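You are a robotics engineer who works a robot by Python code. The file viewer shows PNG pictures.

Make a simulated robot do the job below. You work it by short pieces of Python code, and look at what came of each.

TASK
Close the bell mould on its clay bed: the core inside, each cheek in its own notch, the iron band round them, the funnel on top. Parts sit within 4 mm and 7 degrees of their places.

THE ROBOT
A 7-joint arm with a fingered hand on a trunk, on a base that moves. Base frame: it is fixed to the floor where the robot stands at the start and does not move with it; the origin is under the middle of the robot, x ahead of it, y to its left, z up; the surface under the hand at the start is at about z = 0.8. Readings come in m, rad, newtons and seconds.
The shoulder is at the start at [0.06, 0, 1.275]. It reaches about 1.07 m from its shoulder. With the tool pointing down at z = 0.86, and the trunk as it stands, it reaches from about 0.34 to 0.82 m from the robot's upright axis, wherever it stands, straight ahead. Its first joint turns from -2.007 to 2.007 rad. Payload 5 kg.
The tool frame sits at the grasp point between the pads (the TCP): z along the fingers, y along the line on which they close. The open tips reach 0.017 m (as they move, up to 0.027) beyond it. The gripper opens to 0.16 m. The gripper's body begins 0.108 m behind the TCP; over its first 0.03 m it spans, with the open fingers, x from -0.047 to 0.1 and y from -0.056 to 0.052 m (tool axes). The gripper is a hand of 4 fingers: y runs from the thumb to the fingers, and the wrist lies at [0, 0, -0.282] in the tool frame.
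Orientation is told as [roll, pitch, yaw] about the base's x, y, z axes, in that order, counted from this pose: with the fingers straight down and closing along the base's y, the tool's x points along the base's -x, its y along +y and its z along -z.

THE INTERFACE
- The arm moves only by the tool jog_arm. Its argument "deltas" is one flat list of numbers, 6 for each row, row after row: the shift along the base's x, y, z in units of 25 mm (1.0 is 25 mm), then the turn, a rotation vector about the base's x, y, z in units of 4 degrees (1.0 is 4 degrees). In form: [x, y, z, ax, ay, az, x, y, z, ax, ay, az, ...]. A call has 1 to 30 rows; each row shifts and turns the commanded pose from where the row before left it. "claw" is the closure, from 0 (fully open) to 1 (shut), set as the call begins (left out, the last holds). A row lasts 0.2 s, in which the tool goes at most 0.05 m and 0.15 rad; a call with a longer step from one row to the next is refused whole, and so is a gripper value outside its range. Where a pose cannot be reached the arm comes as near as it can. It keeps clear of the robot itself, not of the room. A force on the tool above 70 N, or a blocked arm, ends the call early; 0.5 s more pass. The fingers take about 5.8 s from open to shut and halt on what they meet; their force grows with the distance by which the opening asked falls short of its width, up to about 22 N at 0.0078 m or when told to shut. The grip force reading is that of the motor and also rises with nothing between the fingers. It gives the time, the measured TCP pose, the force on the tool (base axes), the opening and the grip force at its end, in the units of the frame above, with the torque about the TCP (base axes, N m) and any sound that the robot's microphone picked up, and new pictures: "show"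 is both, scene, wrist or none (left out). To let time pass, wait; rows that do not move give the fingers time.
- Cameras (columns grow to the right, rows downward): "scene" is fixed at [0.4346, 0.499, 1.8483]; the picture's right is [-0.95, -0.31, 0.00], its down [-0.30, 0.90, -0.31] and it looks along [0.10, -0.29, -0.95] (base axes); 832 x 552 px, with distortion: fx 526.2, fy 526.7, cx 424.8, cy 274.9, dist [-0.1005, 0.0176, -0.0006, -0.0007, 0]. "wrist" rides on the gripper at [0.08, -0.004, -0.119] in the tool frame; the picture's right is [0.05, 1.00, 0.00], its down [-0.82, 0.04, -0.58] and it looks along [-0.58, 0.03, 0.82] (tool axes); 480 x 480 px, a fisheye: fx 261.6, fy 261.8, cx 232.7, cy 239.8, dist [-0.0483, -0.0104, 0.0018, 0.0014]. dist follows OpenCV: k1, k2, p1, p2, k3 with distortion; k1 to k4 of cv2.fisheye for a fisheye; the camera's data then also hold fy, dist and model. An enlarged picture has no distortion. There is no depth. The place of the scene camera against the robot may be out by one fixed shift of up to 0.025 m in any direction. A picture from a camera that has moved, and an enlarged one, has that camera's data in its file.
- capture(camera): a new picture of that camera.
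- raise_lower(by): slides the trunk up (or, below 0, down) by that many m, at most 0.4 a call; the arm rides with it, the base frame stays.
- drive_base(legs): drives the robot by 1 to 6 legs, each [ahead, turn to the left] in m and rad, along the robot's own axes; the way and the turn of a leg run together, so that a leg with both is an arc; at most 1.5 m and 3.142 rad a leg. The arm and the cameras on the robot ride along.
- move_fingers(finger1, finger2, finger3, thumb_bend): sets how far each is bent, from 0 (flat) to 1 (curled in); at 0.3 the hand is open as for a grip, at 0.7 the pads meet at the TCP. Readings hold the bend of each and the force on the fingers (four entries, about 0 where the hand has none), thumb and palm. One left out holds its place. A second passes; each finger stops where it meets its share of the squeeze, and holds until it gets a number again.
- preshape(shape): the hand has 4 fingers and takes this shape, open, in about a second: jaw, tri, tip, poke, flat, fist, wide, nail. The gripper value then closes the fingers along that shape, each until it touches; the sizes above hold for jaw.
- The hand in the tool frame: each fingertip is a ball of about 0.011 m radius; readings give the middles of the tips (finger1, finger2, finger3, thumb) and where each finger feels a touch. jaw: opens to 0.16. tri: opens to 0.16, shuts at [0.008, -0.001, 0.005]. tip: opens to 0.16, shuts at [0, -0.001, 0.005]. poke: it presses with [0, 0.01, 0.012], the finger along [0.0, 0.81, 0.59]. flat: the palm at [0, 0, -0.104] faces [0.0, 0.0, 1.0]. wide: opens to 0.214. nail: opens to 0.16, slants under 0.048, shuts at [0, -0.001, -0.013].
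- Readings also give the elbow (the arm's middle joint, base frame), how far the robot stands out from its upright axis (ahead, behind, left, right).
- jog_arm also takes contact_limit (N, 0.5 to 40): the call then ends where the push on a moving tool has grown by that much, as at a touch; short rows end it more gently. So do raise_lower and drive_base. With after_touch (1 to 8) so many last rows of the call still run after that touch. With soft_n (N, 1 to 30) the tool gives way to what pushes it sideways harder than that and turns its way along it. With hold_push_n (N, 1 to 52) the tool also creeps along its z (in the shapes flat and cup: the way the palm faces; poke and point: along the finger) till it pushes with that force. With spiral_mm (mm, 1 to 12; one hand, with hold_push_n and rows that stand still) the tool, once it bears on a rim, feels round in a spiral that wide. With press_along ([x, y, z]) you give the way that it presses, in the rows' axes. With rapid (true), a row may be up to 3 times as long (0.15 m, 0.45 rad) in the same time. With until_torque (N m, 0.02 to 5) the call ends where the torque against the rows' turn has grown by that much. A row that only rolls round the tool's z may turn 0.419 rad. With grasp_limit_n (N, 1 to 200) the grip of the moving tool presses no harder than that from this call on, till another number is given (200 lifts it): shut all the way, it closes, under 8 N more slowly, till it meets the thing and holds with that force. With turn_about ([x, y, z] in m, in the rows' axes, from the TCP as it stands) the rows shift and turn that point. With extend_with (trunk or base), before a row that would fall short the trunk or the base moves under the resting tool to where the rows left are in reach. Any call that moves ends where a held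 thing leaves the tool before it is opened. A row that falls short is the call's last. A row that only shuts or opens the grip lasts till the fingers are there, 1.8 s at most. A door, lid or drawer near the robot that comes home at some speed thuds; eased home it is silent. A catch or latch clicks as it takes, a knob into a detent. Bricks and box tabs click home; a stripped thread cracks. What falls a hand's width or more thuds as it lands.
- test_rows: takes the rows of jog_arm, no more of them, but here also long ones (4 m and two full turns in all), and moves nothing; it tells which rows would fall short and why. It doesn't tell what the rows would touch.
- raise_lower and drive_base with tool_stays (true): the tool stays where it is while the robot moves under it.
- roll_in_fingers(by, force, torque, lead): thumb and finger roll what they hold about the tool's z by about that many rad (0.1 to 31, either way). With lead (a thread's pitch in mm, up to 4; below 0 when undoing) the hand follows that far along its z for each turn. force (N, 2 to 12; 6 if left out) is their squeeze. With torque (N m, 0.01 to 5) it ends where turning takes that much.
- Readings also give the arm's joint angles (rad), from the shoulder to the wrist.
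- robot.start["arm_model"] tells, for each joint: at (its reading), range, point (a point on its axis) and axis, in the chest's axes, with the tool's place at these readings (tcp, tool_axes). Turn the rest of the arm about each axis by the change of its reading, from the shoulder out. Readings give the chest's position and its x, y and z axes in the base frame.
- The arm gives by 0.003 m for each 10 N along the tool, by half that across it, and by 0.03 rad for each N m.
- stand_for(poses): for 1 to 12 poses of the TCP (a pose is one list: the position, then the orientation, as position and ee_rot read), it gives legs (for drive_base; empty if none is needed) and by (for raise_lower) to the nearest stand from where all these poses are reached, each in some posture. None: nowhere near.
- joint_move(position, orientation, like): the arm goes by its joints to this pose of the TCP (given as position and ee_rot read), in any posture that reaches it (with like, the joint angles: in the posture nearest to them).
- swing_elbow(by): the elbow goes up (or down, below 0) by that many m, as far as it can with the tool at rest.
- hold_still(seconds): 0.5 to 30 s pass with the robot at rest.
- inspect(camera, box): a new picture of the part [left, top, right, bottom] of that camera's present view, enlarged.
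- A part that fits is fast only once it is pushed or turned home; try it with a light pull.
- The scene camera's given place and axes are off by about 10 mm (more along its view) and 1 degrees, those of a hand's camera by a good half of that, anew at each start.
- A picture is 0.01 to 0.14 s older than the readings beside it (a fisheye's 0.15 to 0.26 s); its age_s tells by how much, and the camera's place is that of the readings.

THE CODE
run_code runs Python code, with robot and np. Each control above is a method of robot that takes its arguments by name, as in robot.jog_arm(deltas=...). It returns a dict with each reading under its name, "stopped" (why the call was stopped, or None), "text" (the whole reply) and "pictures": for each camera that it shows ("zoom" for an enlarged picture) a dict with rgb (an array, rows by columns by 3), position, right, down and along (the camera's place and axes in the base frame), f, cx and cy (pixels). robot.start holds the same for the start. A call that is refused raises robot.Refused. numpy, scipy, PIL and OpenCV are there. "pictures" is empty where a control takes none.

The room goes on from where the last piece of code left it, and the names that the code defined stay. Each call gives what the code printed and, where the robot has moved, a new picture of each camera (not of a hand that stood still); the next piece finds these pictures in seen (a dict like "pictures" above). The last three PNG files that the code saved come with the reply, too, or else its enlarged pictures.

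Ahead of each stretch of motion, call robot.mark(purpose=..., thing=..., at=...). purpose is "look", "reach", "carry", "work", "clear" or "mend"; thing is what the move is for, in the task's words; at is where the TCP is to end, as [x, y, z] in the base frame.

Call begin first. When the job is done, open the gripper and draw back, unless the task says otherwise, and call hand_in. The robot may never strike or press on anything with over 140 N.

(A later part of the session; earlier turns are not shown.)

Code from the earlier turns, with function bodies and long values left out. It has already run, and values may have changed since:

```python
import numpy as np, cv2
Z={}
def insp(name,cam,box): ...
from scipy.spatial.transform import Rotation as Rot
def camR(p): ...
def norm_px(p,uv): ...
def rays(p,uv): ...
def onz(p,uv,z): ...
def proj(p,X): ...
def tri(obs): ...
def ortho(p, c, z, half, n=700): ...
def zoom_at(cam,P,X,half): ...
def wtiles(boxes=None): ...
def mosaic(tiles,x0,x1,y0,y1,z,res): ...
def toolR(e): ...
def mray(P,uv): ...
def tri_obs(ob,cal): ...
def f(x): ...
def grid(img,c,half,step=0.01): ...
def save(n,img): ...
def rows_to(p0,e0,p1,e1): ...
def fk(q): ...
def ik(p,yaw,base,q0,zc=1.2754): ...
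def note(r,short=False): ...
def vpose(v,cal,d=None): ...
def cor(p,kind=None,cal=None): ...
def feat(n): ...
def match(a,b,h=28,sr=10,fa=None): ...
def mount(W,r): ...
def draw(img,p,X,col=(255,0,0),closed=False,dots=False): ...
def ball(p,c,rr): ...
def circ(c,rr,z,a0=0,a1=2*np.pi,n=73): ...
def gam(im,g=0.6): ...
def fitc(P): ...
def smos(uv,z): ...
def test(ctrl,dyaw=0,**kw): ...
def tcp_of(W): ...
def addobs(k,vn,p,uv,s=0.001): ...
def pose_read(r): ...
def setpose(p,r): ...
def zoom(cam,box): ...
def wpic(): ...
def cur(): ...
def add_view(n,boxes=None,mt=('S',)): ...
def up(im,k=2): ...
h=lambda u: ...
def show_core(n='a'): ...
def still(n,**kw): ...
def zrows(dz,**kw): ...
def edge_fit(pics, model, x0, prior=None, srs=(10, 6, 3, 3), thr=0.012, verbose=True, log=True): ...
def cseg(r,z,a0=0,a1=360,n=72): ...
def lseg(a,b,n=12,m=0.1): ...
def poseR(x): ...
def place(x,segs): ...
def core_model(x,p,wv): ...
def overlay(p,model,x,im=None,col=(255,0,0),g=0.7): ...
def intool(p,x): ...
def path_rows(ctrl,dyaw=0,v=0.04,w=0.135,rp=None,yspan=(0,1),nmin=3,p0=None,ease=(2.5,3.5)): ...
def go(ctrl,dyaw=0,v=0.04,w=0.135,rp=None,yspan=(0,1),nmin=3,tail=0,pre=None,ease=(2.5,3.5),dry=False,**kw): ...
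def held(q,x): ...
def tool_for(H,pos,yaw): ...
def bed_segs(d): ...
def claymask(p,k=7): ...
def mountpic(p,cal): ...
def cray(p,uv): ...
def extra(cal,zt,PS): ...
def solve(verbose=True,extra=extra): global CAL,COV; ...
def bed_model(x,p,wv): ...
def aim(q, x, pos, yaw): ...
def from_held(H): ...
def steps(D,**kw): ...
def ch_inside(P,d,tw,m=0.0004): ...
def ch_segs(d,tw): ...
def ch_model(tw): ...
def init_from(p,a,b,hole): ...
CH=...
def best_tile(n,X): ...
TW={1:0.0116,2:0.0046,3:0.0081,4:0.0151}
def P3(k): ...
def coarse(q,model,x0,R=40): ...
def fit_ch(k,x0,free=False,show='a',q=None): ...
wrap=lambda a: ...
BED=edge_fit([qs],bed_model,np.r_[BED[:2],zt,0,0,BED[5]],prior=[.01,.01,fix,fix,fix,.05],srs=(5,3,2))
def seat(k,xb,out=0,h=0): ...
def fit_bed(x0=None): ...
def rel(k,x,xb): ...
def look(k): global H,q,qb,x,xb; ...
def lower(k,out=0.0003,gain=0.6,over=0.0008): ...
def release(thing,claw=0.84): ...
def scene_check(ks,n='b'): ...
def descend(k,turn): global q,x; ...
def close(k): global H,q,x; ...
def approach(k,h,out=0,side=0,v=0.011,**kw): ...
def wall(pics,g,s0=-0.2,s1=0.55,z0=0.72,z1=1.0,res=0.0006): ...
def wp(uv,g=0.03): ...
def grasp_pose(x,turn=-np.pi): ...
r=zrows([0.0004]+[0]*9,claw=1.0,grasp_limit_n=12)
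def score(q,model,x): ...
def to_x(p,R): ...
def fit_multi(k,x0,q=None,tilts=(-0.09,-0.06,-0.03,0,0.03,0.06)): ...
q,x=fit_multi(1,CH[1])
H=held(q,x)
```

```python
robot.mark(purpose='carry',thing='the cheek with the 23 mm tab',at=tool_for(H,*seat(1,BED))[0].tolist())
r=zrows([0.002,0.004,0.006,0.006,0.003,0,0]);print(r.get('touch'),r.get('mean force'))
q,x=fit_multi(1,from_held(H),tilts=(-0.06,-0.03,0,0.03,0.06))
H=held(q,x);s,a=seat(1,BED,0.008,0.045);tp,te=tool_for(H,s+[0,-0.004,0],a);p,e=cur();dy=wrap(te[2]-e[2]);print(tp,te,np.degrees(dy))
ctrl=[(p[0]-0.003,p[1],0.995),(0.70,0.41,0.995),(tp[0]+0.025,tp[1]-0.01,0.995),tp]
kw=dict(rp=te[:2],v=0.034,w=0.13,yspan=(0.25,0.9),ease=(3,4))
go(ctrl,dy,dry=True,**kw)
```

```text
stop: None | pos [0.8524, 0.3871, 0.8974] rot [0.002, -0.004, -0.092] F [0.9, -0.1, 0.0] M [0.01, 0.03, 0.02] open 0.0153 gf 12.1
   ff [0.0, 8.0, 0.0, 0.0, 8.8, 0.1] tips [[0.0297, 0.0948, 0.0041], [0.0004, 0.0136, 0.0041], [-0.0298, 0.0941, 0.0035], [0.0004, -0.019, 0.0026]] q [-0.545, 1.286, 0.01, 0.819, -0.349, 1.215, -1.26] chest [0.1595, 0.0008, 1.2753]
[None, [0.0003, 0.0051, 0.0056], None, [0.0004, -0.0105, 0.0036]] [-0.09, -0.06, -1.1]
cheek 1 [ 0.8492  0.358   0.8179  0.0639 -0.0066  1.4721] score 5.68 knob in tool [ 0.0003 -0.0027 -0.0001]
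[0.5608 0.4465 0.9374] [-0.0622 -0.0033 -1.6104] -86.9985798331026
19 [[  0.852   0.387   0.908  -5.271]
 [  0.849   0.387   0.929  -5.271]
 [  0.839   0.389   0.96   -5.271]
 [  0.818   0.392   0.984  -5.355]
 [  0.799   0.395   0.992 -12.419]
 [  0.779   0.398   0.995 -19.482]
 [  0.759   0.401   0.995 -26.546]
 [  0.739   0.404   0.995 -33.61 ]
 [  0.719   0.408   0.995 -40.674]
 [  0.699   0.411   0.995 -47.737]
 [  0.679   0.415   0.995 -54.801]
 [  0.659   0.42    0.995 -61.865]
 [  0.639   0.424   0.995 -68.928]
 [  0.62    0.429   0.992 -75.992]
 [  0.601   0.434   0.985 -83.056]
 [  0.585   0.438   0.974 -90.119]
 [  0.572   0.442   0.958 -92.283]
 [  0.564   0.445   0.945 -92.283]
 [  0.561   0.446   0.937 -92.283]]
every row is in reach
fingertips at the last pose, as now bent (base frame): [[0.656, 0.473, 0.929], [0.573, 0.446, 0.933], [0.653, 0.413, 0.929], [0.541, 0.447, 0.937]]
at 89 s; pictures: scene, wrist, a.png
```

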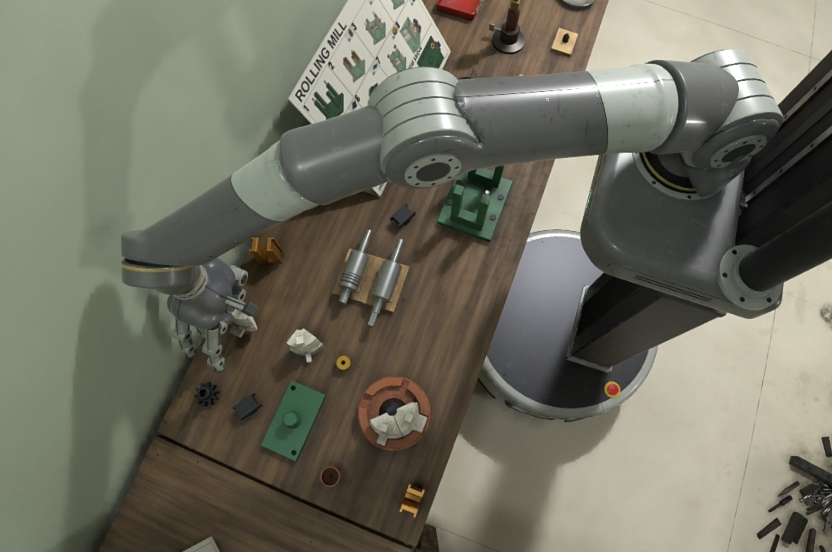

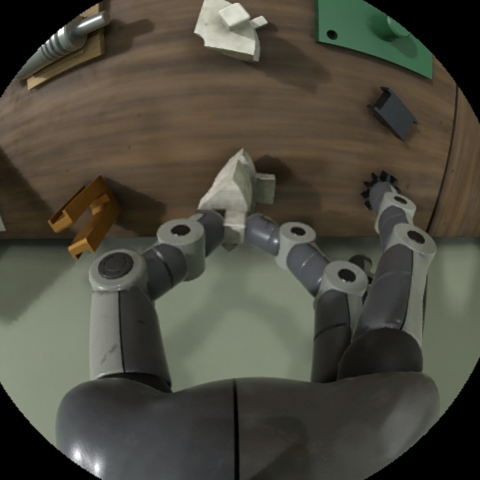

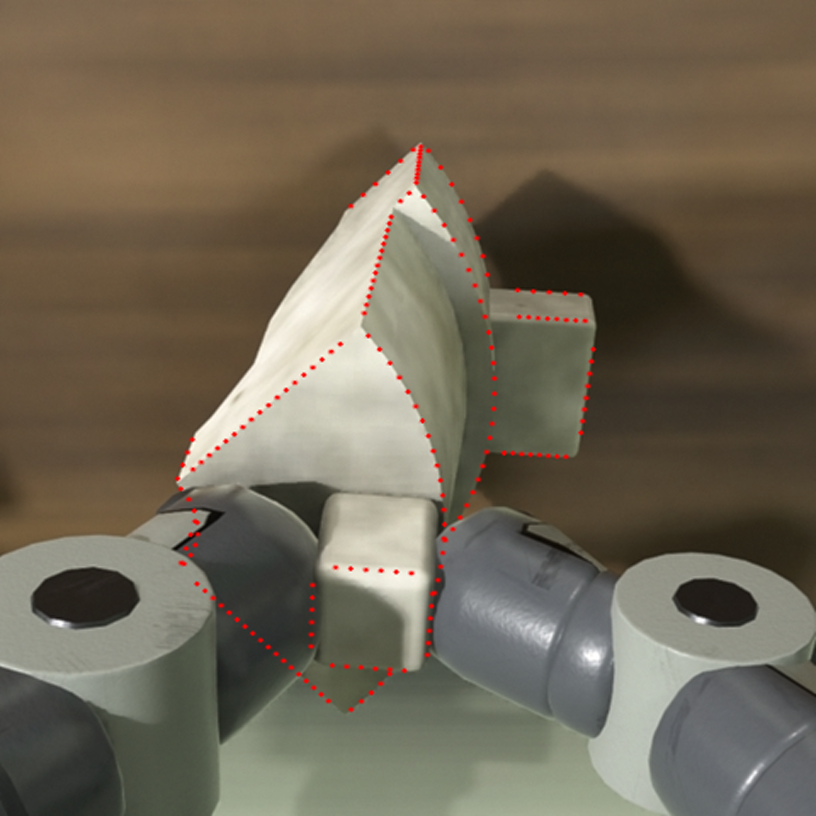

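```python
r=go(ctrl,dy,tail=3,**kw);print(r.get('touch'))
look(1)
```

```text
stop: None | pos [0.5607, 0.4479, 0.9395] rot [-0.064, -0.007, -1.607] F [0.5, -0.5, -1.4] M [0.01, 0.02, 0.01] open 0.0152 gf 11.6
   ff [0.1, 8.0, 0.1, 0.0, 10.3, 0.0] tips [[0.0297, 0.0948, 0.0041], [0.0004, 0.0136, 0.0041], [-0.0298, 0.0941, 0.0035], [0.0004, -0.019, 0.0026]] q [-1.094, 0.833, -0.265, 1.688, 0.157, 0.838, 0.433] chest [0.1586, 0.0005, 1.2743]
[None, [-0.0001, 0.0053, 0.0054], None, [0.0003, -0.0117, 0.0051]]
edges [112] med px 0.11 inl 0.99
bed here [ 0.5178  0.4543  0.7995  0.     -0.     -0.0459]
edges [160] med px 0.24 inl 0.92
cheek 1 [ 0.5269  0.4494  0.8618 -0.0031 -0.0068 -0.0433] knob in tool [ 0.0003 -0.0027 -0.0001]
foot off (out, side, up) mm [ 8.85 -4.37 46.59] tilt (about radial, tangent) deg [-0.16 -0.4 ] yaw deg 0.15
at 93 s; pictures: scene, wrist, a.png
```

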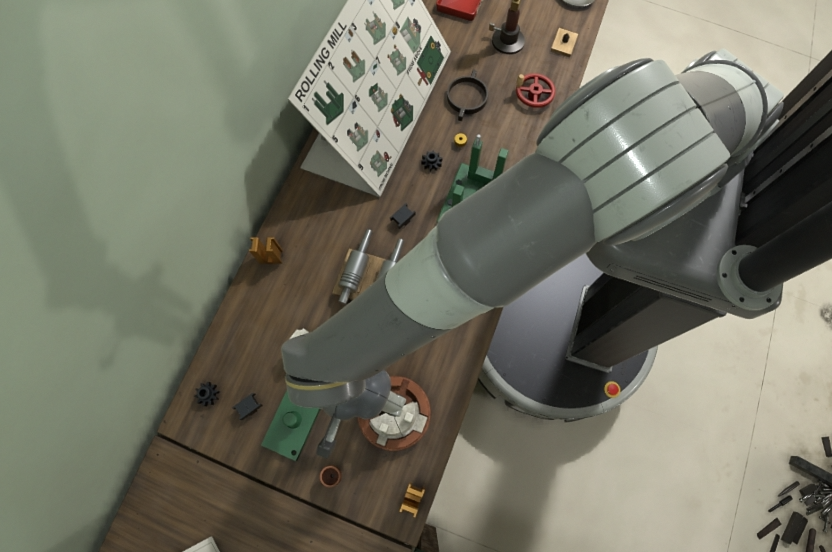

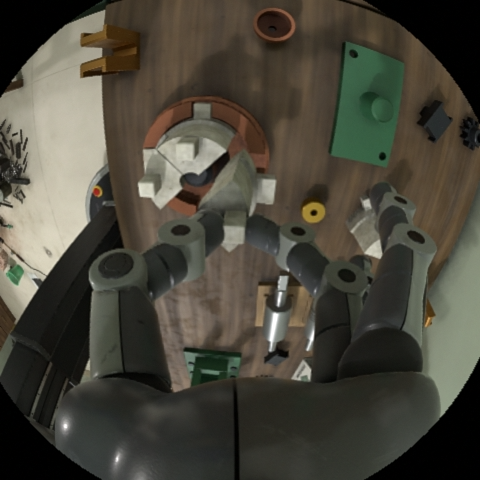

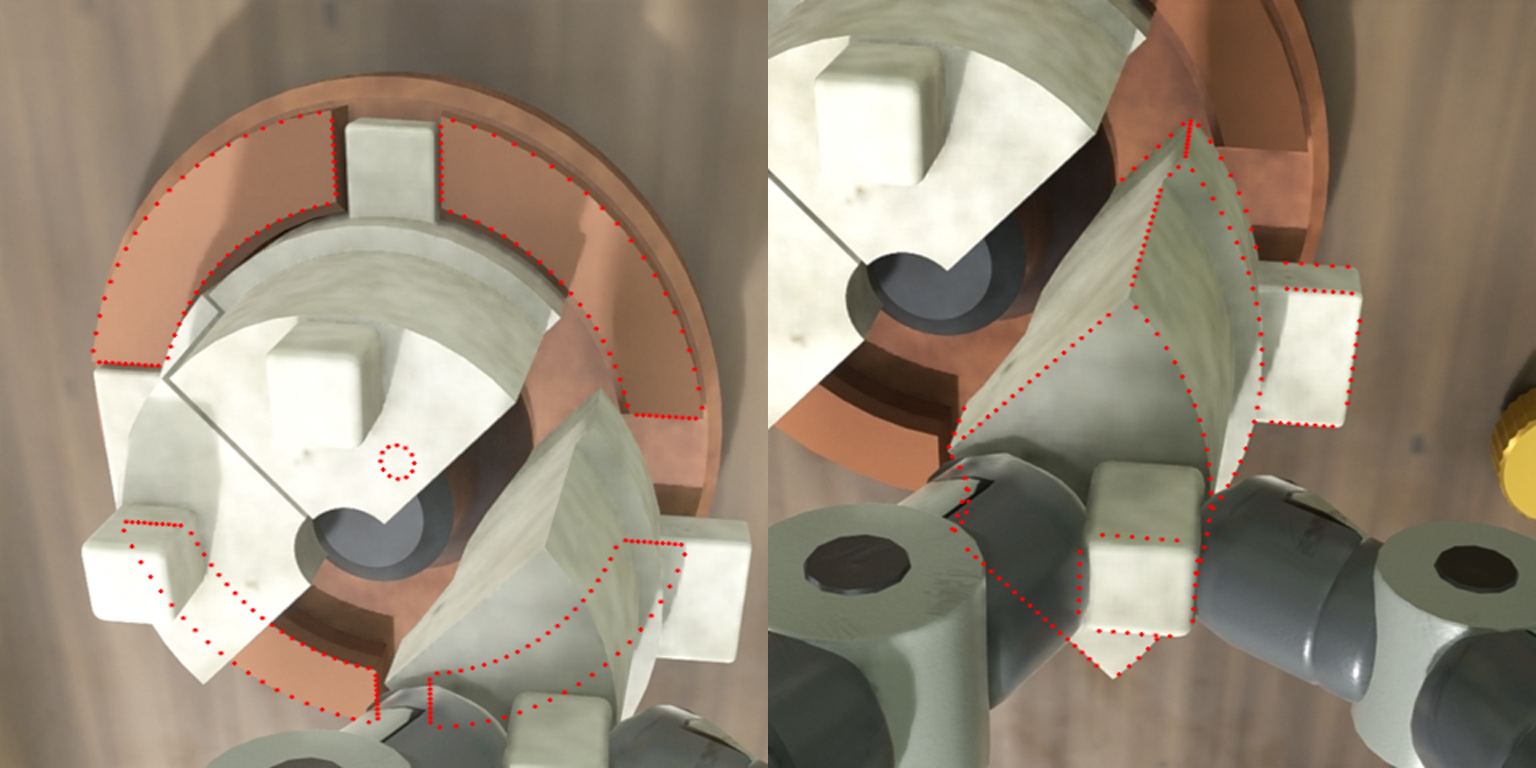

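```python
Z['fun7']=zoom('wrist',[244,0,304,60])
r=approach(1,0.0125,0.0018,-0.0006);look(1)
```

```text
stop: None | pos [0.553, 0.453, 0.9035] rot [-0.07, -0.002, -1.61] F [-0.8, -0.2, -1.8] M [0.0, -0.01, 0.02] open 0.0152 gf 12.4
   ff [0.1, 8.0, 0.0, 0.0, 10.3, 0.0] tips [[0.0297, 0.0948, 0.0041], [0.0004, 0.0136, 0.0041], [-0.0298, 0.0941, 0.0035], [0.0004, -0.019, 0.0026]] q [-1.1, 0.899, -0.258, 1.679, 0.225, 0.773, 0.421] chest [0.1587, 0.001, 1.2753]
edges [78] med px 0.09 inl 1.0
bed here [ 0.5169  0.4551  0.7977  0.     -0.     -0.0495]
edges [157] med px 0.27 inl 0.91
cheek 1 [ 0.5187  0.4551  0.826   0.0019 -0.0012 -0.0452] knob in tool [ 0.0004 -0.0028 -0.0001]
foot off (out, side, up) mm [ 1.44  0.18 12.35] tilt (about radial, tangent) deg [ 0.11 -0.06] yaw deg 0.24
at 95 s; pictures: scene, wrist, a.png
```

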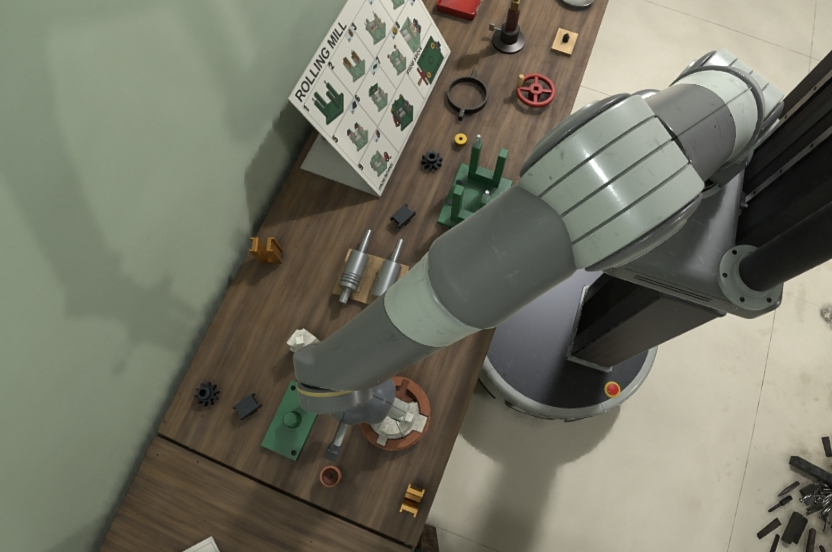

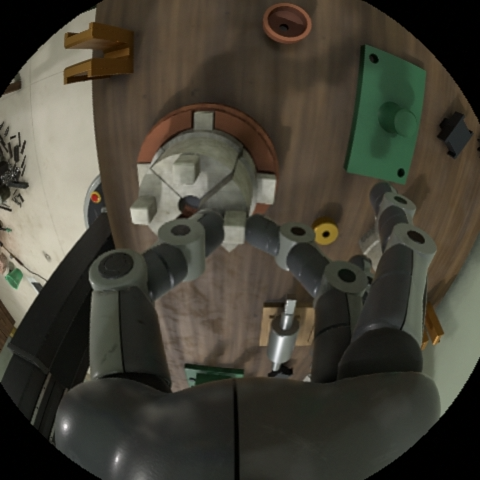

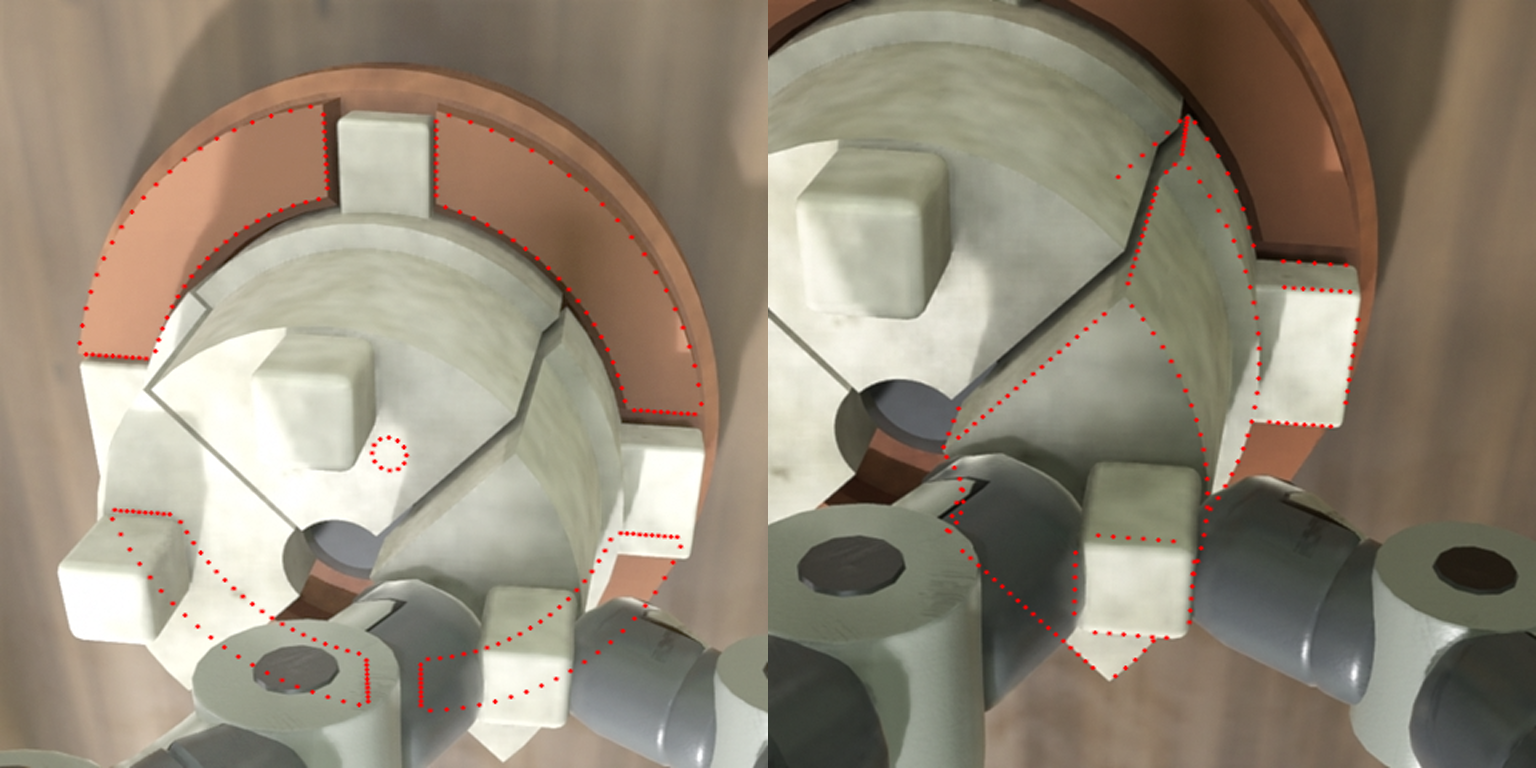

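```python
r=lower(1,out=0.0006,gain=0.8,over=0.0005);look(1)
```

```text
foot off (out, side, up) mm [ 1.44  0.18 12.35] tilt (about radial, tangent) deg [ 0.11 -0.06] yaw deg 0.24
stop: None | pos [0.5518, 0.4505, 0.8925] rot [-0.072, 0.002, -1.616] F [-1.6, 1.1, 0.2] M [0.04, 0.07, 0.01] open 0.0153 gf 11.8
   ff [0.0, 7.9, 0.1, 0.0, 12.6, 0.0] tips [[0.0297, 0.0948, 0.0041], [0.0004, 0.0136, 0.0041], [-0.0298, 0.0941, 0.0035], [0.0004, -0.019, 0.0026]] q [-1.093, 0.92, -0.25, 1.674, 0.241, 0.756, 0.424] chest [0.1585, 0.0009, 1.2753]
[-1.44, 0.91, 0.35]
edges [87] med px 0.11 inl 0.92
bed here [ 0.5162  0.4536  0.7991  0.     -0.     -0.0469]
edges [145] med px 0.24 inl 0.86
cheek 1 [ 0.5172  0.4535  0.8153  0.0079  0.0049 -0.0587] knob in tool [ 0.0004 -0.0026 -0.0002]
foot off (out, side, up) mm [ 0.56 -0.49  0.02] tilt (about radial, tangent) deg [0.44 0.3 ] yaw deg -0.68
at 96 s; pictures: scene, wrist, a.png
```

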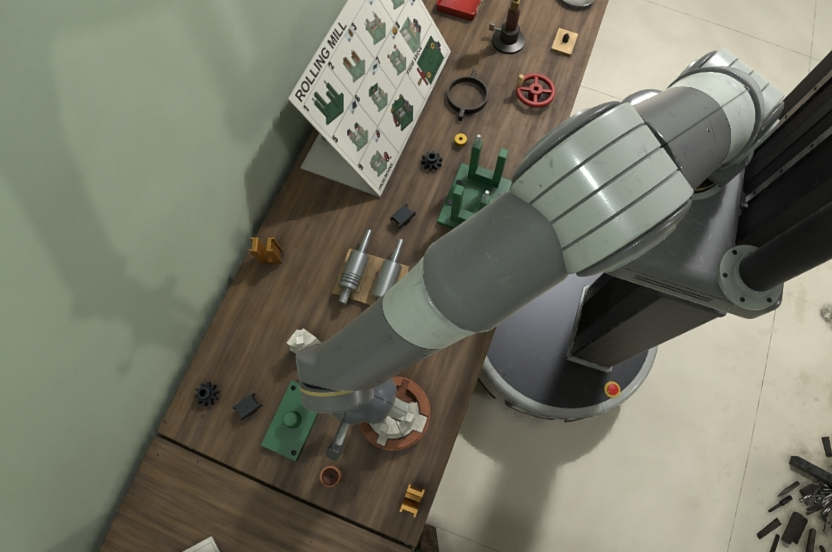

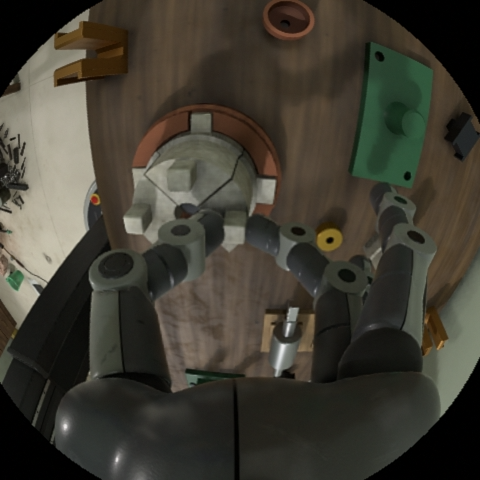

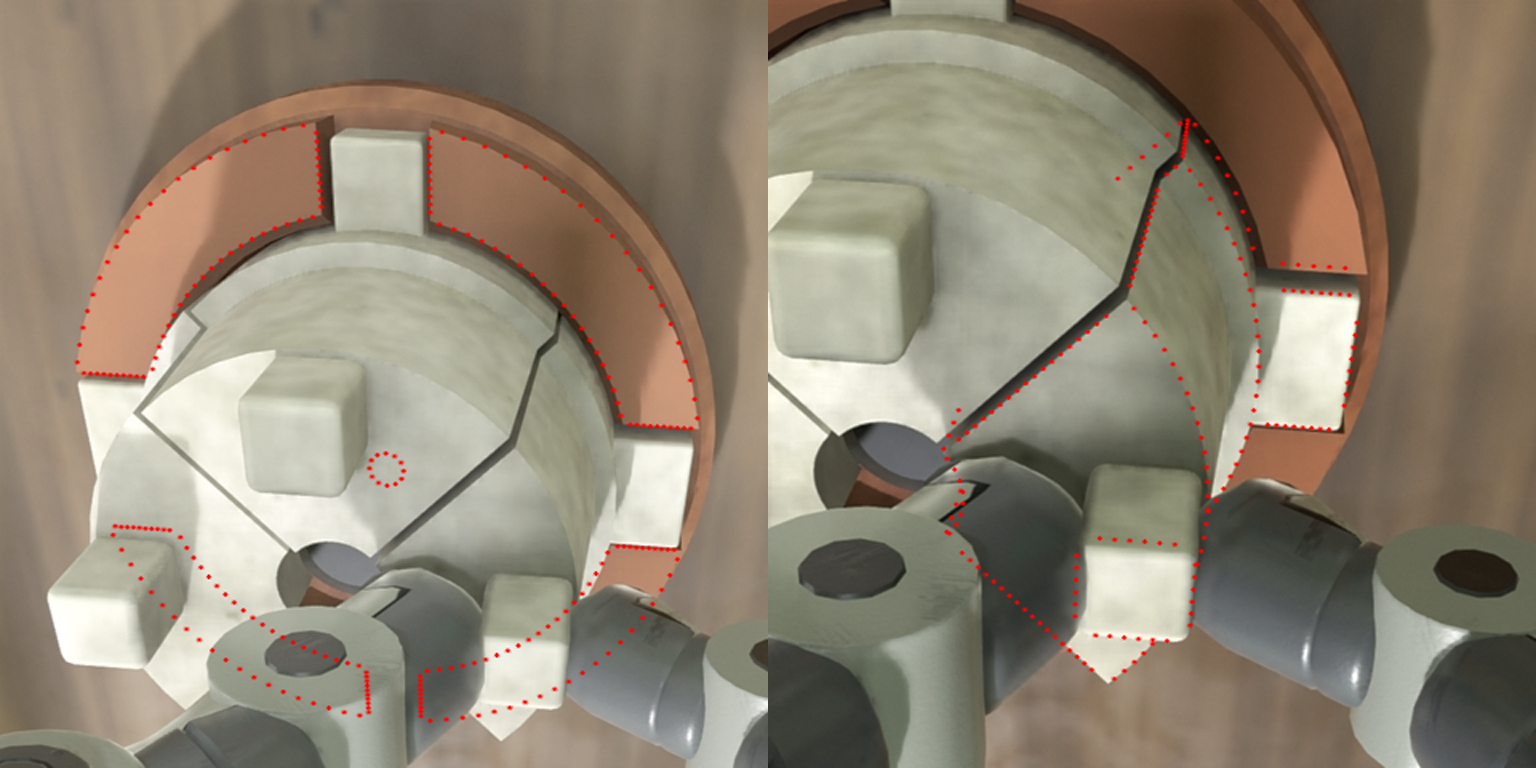

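```python
robot.mark(purpose='clear',thing='the cheek with the 23 mm tab',at=(cur()[0]+[0,0,0.005]).tolist())
r=zrows([0,0.001,0.002,0.002],claw=0.84);assert r['opening']>0.02
gp,gy=grasp_pose(CH[2]);p,e=cur()
robot.mark(purpose='reach',thing='the cheek with the narrowest tab',at=gp.tolist())
r=go([(p[0],p[1],0.96),(gp[0],gp[1],0.955),gp+[0,0,0.026]],wrap(gy-e[2]),rp=(0,0),yspan=(0.15,0.85),v=0.034,pre=[0.01],ease=(2,4),tail=3)
q,x=fit_ch(2,CH[2]);scene_check([4,3,1])
```

```text
stop: None | pos [0.5532, 0.4507, 0.8974] rot [-0.072, 0.001, -1.614] F [0.6, -0.1, 0.0] M [-0.02, 0.0, 0.0] open 0.0246 gf 0.1
   ff [0.0, 0.0, 0.0, 0.0, 0.0, 0.0] tips [[0.0303, 0.1201, -0.0112], [-0.0001, 0.0227, 0.0074], [-0.0303, 0.1205, -0.0111], [0.0002, -0.0256, 0.0042]] q [-1.094, 0.911, -0.253, 1.677, 0.234, 0.761, 0.424] chest [0.1587, 0.0009, 1.2753]
stop: None | pos [0.7174, 0.391, 0.9047] rot [-0.002, -0.003, -1.078] F [-0.3, 0.8, -0.1] M [0.0, 0.03, 0.02] open 0.0259 gf 0.0
   ff [0.0, 0.1, 0.0, 0.1, 0.0, 0.1] tips [[0.0302, 0.124, -0.0136], [-0.0001, 0.0227, 0.0074], [-0.0294, 0.1254, -0.0147], [-0.0005, -0.0266, 0.0037]] q [-0.775, 0.993, -0.162, 1.435, -0.021, 0.852, -0.185] chest [0.1587, 0.0008, 1.2753]
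edges [230] med px 0.16 inl 0.89
cheek 2 [ 0.7334  0.3645  0.7991  0.     -0.      2.0675] knob in tool [0.0009 0.0015 0.0279]
edges [196] med px 0.08 inl 1.0
bed [ 0.5182  0.4528  0.7989  0.     -0.     -0.0468]
4 foot off (out, side, up) mm [ 0.17 -0.82  0.  ] tilt (about radial, tangent) deg [ 0. -0.] yaw deg -0.31
3 foot off (out, side, up) mm [ 0.29 -0.75  0.  ] tilt (about radial, tangent) deg [-0.  0.] yaw deg -0.01
1 foot off (out, side, up) mm [ 0.68 -0.61  0.  ] tilt (about radial, tangent) deg [ 0. -0.] yaw deg -0.79
at 101 s; pictures: scene, wrist, a.png, b.png
```

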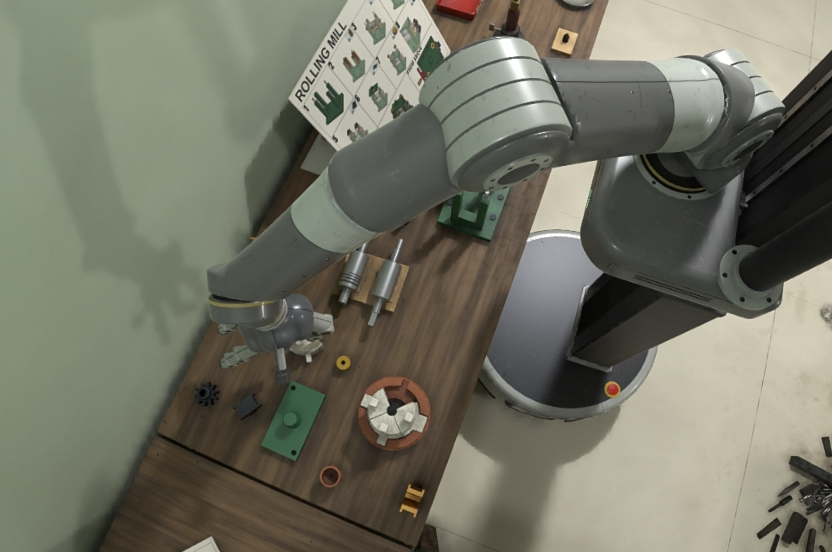

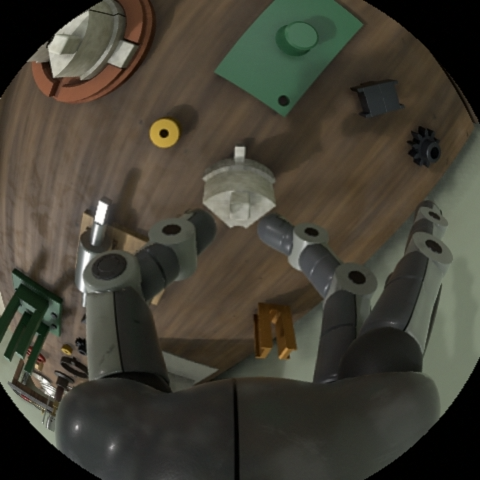

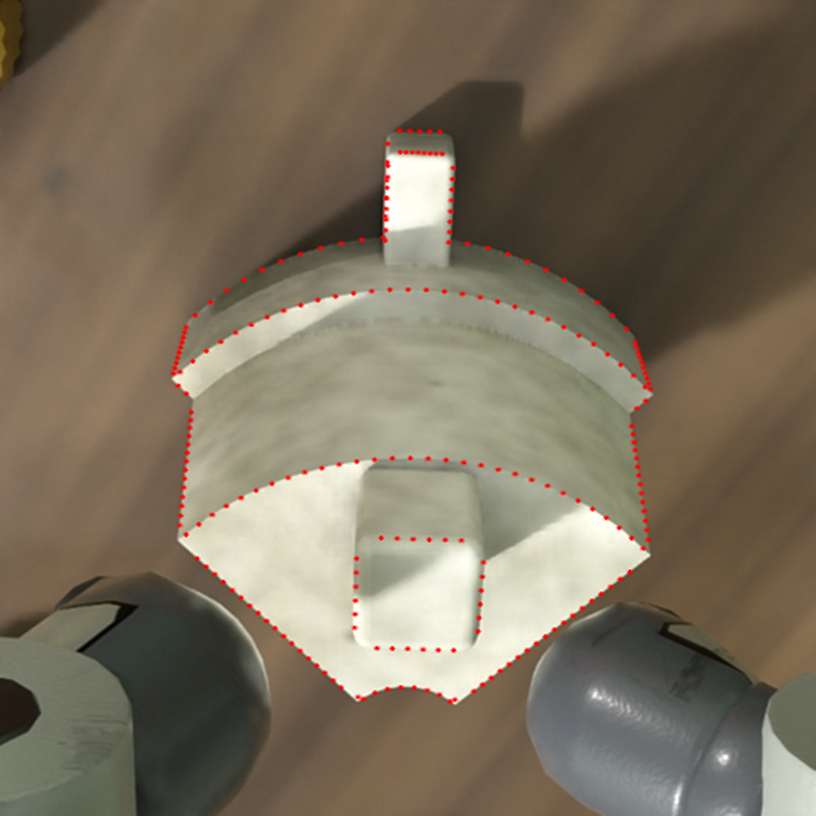

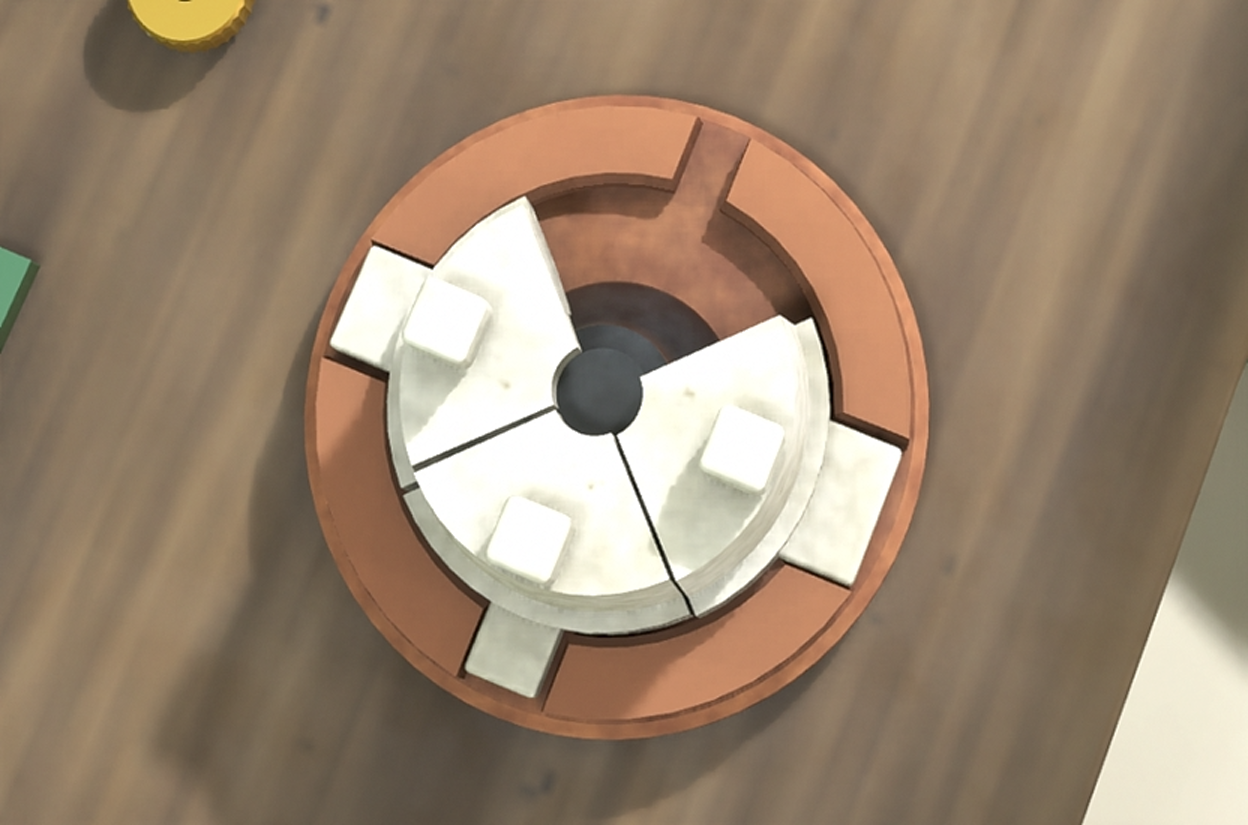

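```python
def grasp_pose(x,turn=-np.pi):
    yaw=x[5]+turn
    return x[:3]+poseR(x)@[0.0312,0,0.0796]+toolR([0,0,yaw])@[0,0.0012,0],yaw
kn=descend(2,-np.pi)
if abs(kn[0])<0.0022 and abs(kn[1]+0.001)<0.002 and 0.0<kn[2]<0.0027: r=close(2)
```

```text
stop: None | pos [0.7204, 0.3925, 0.8796] rot [0.005, 0.005, -1.068] F [-0.6, 0.2, -0.3] M [0.0, -0.01, 0.01] open 0.0259 gf 0.1
   ff [0.0, 0.1, 0.0, 0.0, 0.0, 0.0] tips [[0.0302, 0.124, -0.0136], [-0.0001, 0.0227, 0.0074], [-0.0294, 0.1254, -0.0147], [-0.0005, -0.0266, 0.0037]] q [-0.761, 1.045, -0.148, 1.408, -0.009, 0.812, -0.187] chest [0.1586, 0.0007, 1.2753]
None
edges [202] med px 0.38 inl 0.89
cheek 2 [0.7324 0.3642 0.7995 0.     0.     2.0722] knob in tool [ 0.0011 -0.003   0.0023]
at 103 s; pictures: scene, wrist, a.png
```

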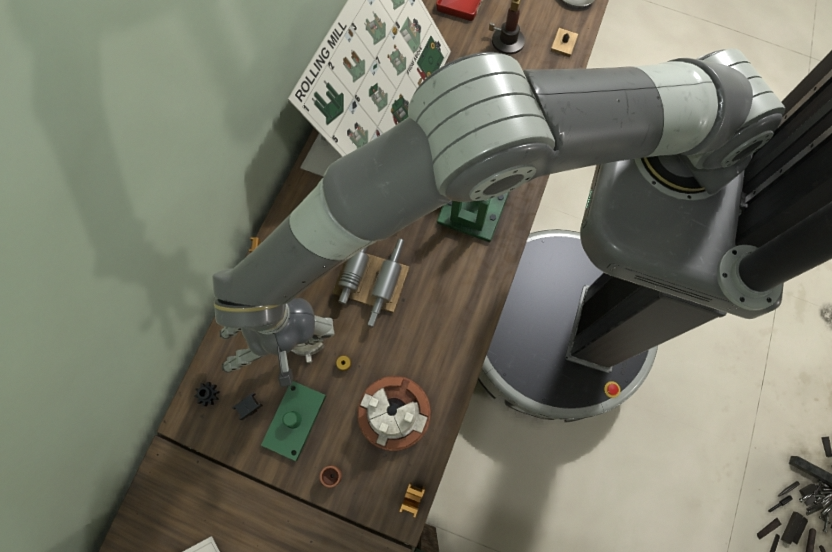

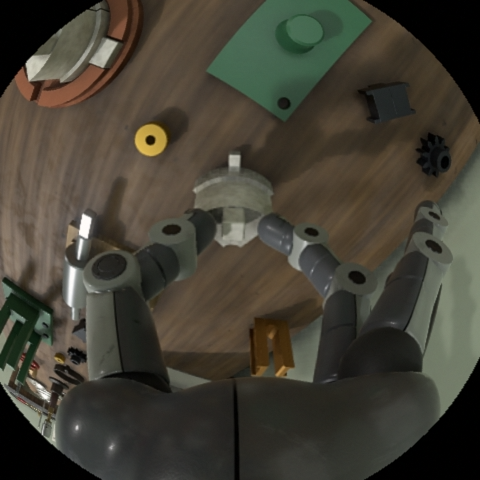

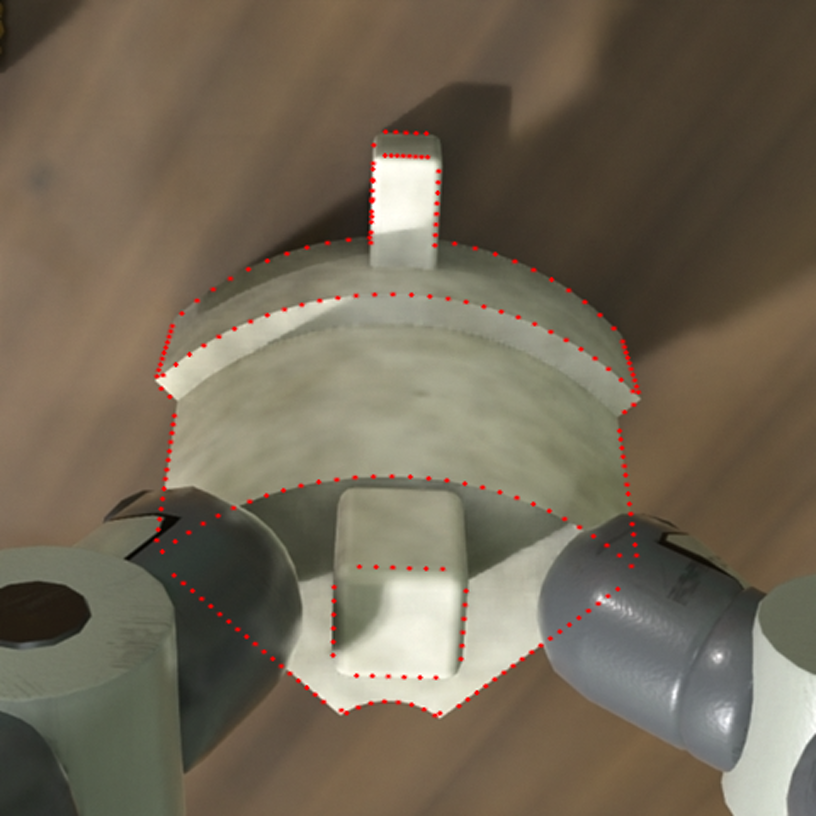

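```python
d=toolR(cur()[1])@[0.0004,-0.0016,0.0003]
r=steps([d]+[(0,0,0)]*9,claw=1.0,grasp_limit_n=12);print(r.get('touch'),r.get('mean force'))
q,x=fit_ch(2,x,free=True);H=held(q,x)
assert r['gripper_force']>9 and 0.008<r['opening']<0.017
robot.mark(purpose='carry',thing='the cheek with the narrowest tab',at=tool_for(H,*seat(2,BED))[0].tolist())
r=zrows([0.002,0.004,0.006,0.006,0.003,0,0]);print(r.get('touch'),r.get('mean force'))
q,x=fit_ch(2,from_held(H),free=True)
H=held(q,x);s,a=seat(2,BED,0.012,0.04);tp,te=tool_for(H,s,a);p,e=cur();dy=wrap(te[2]-e[2]);print(tp,te,np.degrees(dy))
ctrl=[(p[0],p[1],0.96),(0.62,0.36,0.965),(tp[0]-0.003,tp[1]-0.05,0.96),tp]
kw=dict(rp=te[:2],v=0.02,w=0.14,yspan=(0.02,0.85),ease=(3,4))
go(ctrl,dy,dry=True,**kw)
```

```text
stop: None | pos [0.7176, 0.3913, 0.8781] rot [0.004, 0.005, -1.068] F [0.4, 1.7, 2.1] M [-0.05, 0.07, 0.02] open 0.0109 gf 11.9
   ff [0.1, 10.6, 0.1, 0.0, 12.1, 0.0] tips [[0.03, 0.0959, 0.0042], [0.0004, 0.0125, 0.0061], [-0.0301, 0.0968, 0.0042], [0.0, -0.0185, 0.0026]] q [-0.761, 1.044, -0.148, 1.412, -0.007, 0.81, -0.185] chest [0.1586, 0.0008, 1.2753]
[None, [0.0005, 0.0062, 0.0062], None, [-0.0003, -0.0125, 0.0071]] [-0.14, -0.15, 2.34]
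edges [191] med px 0.2 inl 0.86
cheek 2 [0.7313 0.3635 0.7985 0.0088 0.0009 2.0739] knob in tool [ 0.0001 -0.0016  0.0017]
stop: None | pos [0.7192, 0.3907, 0.899] rot [0.005, 0.005, -1.068] F [-0.3, -0.1, -0.3] M [0.01, -0.03, 0.0] open 0.0109 gf 11.9
   ff [0.0, 10.2, 0.1, 0.0, 10.8, 0.1] tips [[0.0302, 0.0935, 0.0053], [0.0004, 0.0125, 0.0061], [-0.0301, 0.0938, 0.0054], [0.0005, -0.0193, 0.0036]] q [-0.764, 1.004, -0.152, 1.433, -0.017, 0.833, -0.19] chest [0.1588, 0.0009, 1.2753]
[None, [-0.0001, 0.0058, 0.0062], None, [-0.0001, -0.0097, 0.0055]] [-0.01, 0.15, -1.1]
edges [187] med px 0.18 inl 0.86
cheek 2 [ 0.7331  0.363   0.8193  0.0108 -0.0015  2.0741] knob in tool [ 0.0001 -0.0017  0.0017]
[0.5143 0.4089 0.9343] [-0.0015 -0.0038  1.5237] 148.4907873952176
24 [[  0.719   0.391   0.905 -60.884]
 [  0.718   0.39    0.914 -55.673]
 [  0.716   0.39    0.926 -47.857]
 [  0.712   0.388   0.938 -40.041]
 [  0.705   0.386   0.948 -32.225]
 [  0.695   0.383   0.955 -24.409]
 [  0.684   0.38    0.96  -16.593]
 [  0.672   0.376   0.962  -8.777]
 [  0.66    0.373   0.963  -0.961]
 [  0.648   0.37    0.963   6.855]
 [  0.636   0.367   0.964  14.671]
 [  0.624   0.364   0.964  22.487]
 [  0.611   0.363   0.964  30.303]
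 [  0.599   0.361   0.964  38.119]
 [  0.586   0.36    0.963  45.935]
 [  0.574   0.36    0.963  53.751]
 [  0.561   0.359   0.962  61.567]
 [  0.549   0.361   0.961  69.383]
 [  0.537   0.364   0.959  77.199]
 [  0.527   0.37    0.955  85.015]
 [  0.518   0.383   0.948  87.299]
 [  0.515   0.396   0.941  87.299]
 [  0.514   0.405   0.937  87.299]
 [  0.514   0.409   0.934  87.299]]
every row is in reach
fingertips at the last pose, as now bent (base frame): [[0.419, 0.384, 0.929], [0.502, 0.41, 0.928], [0.422, 0.444, 0.929], [0.534, 0.409, 0.931]]
at 107 s; pictures: scene, wrist, a.png
```

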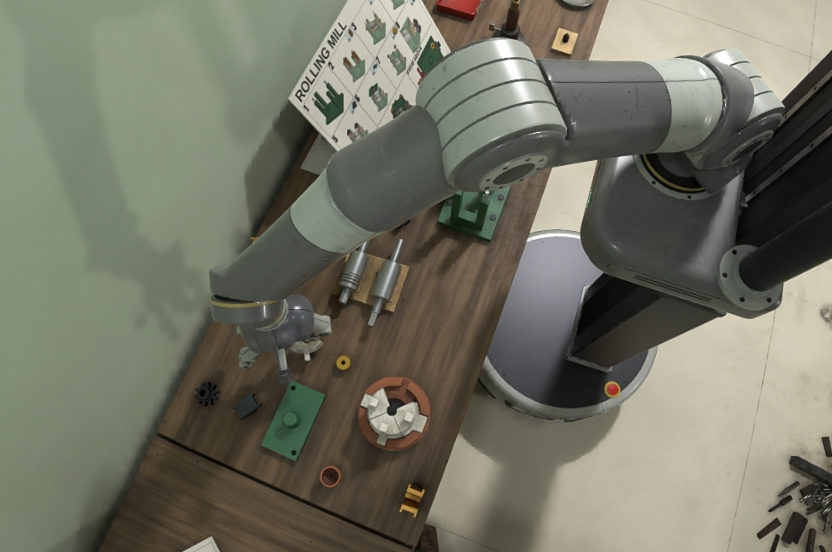

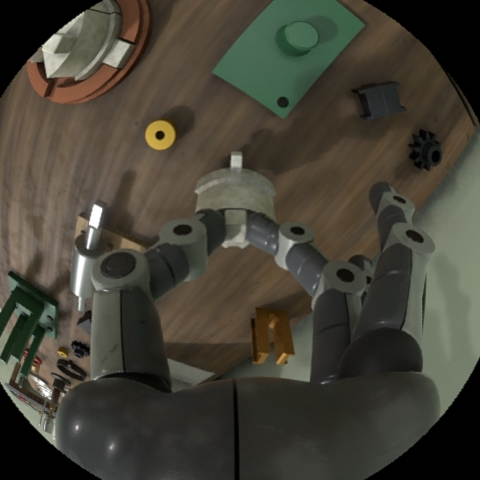

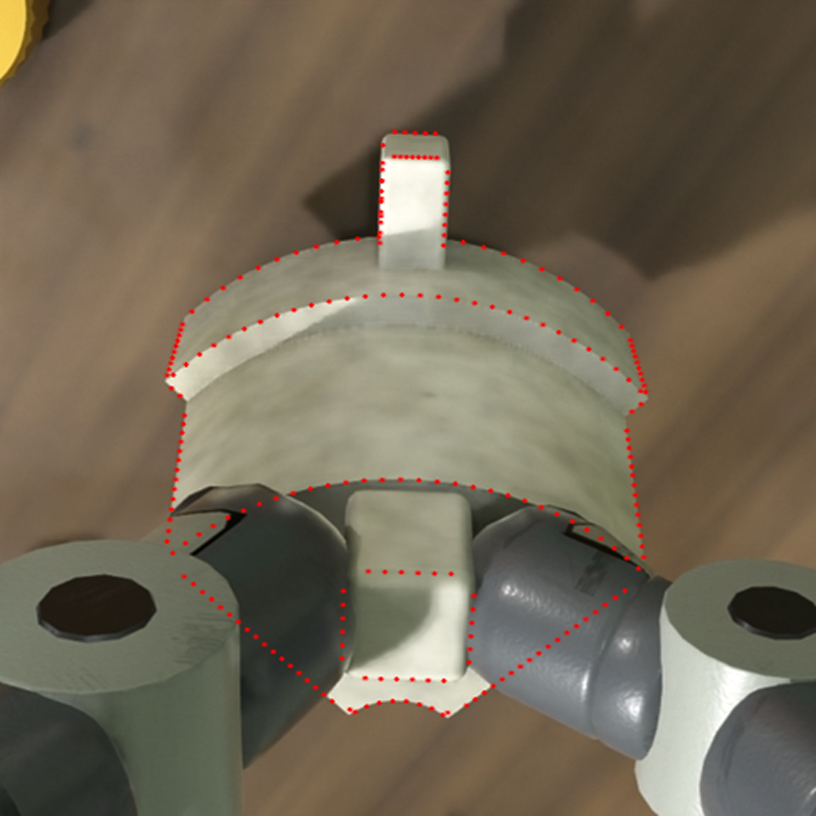

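```python
r=go(ctrl,dy,tail=3,**kw);print(r.get('touch'))
look(2)
```

```text
stop: None | pos [0.5154, 0.4097, 0.9347] rot [-0.003, -0.004, 1.52] F [0.8, 0.0, -0.2] M [0.0, 0.05, 0.02] open 0.0098 gf 11.6
   ff [0.0, 9.8, 0.0, 0.0, 10.4, 0.0] tips [[0.0302, 0.0935, 0.0053], [0.0004, 0.0125, 0.0061], [-0.0301, 0.0938, 0.0054], [0.0008, -0.018, 0.0039]] q [-0.637, 0.75, 0.372, 1.934, -0.663, 0.63, -1.901] chest [0.1587, 0.0009, 1.2752]
[None, [0.0006, 0.0064, 0.0067], None, [-0.0001, -0.0101, 0.0055]]
edges [95] med px 0.16 inl 0.93
bed here [ 0.5181  0.4536  0.8006  0.     -0.     -0.0452]
edges [175] med px 0.27 inl 0.87
cheek 2 [ 0.5196  0.441   0.8549 -0.0033 -0.0104 -1.6205] knob in tool [-0.     -0.0018  0.0021]
foot off (out, side, up) mm [12.05  1.85 38.37] tilt (about radial, tangent) deg [ 0.6  -0.16] yaw deg -0.25
at 112 s; pictures: scene, wrist, a.png
```

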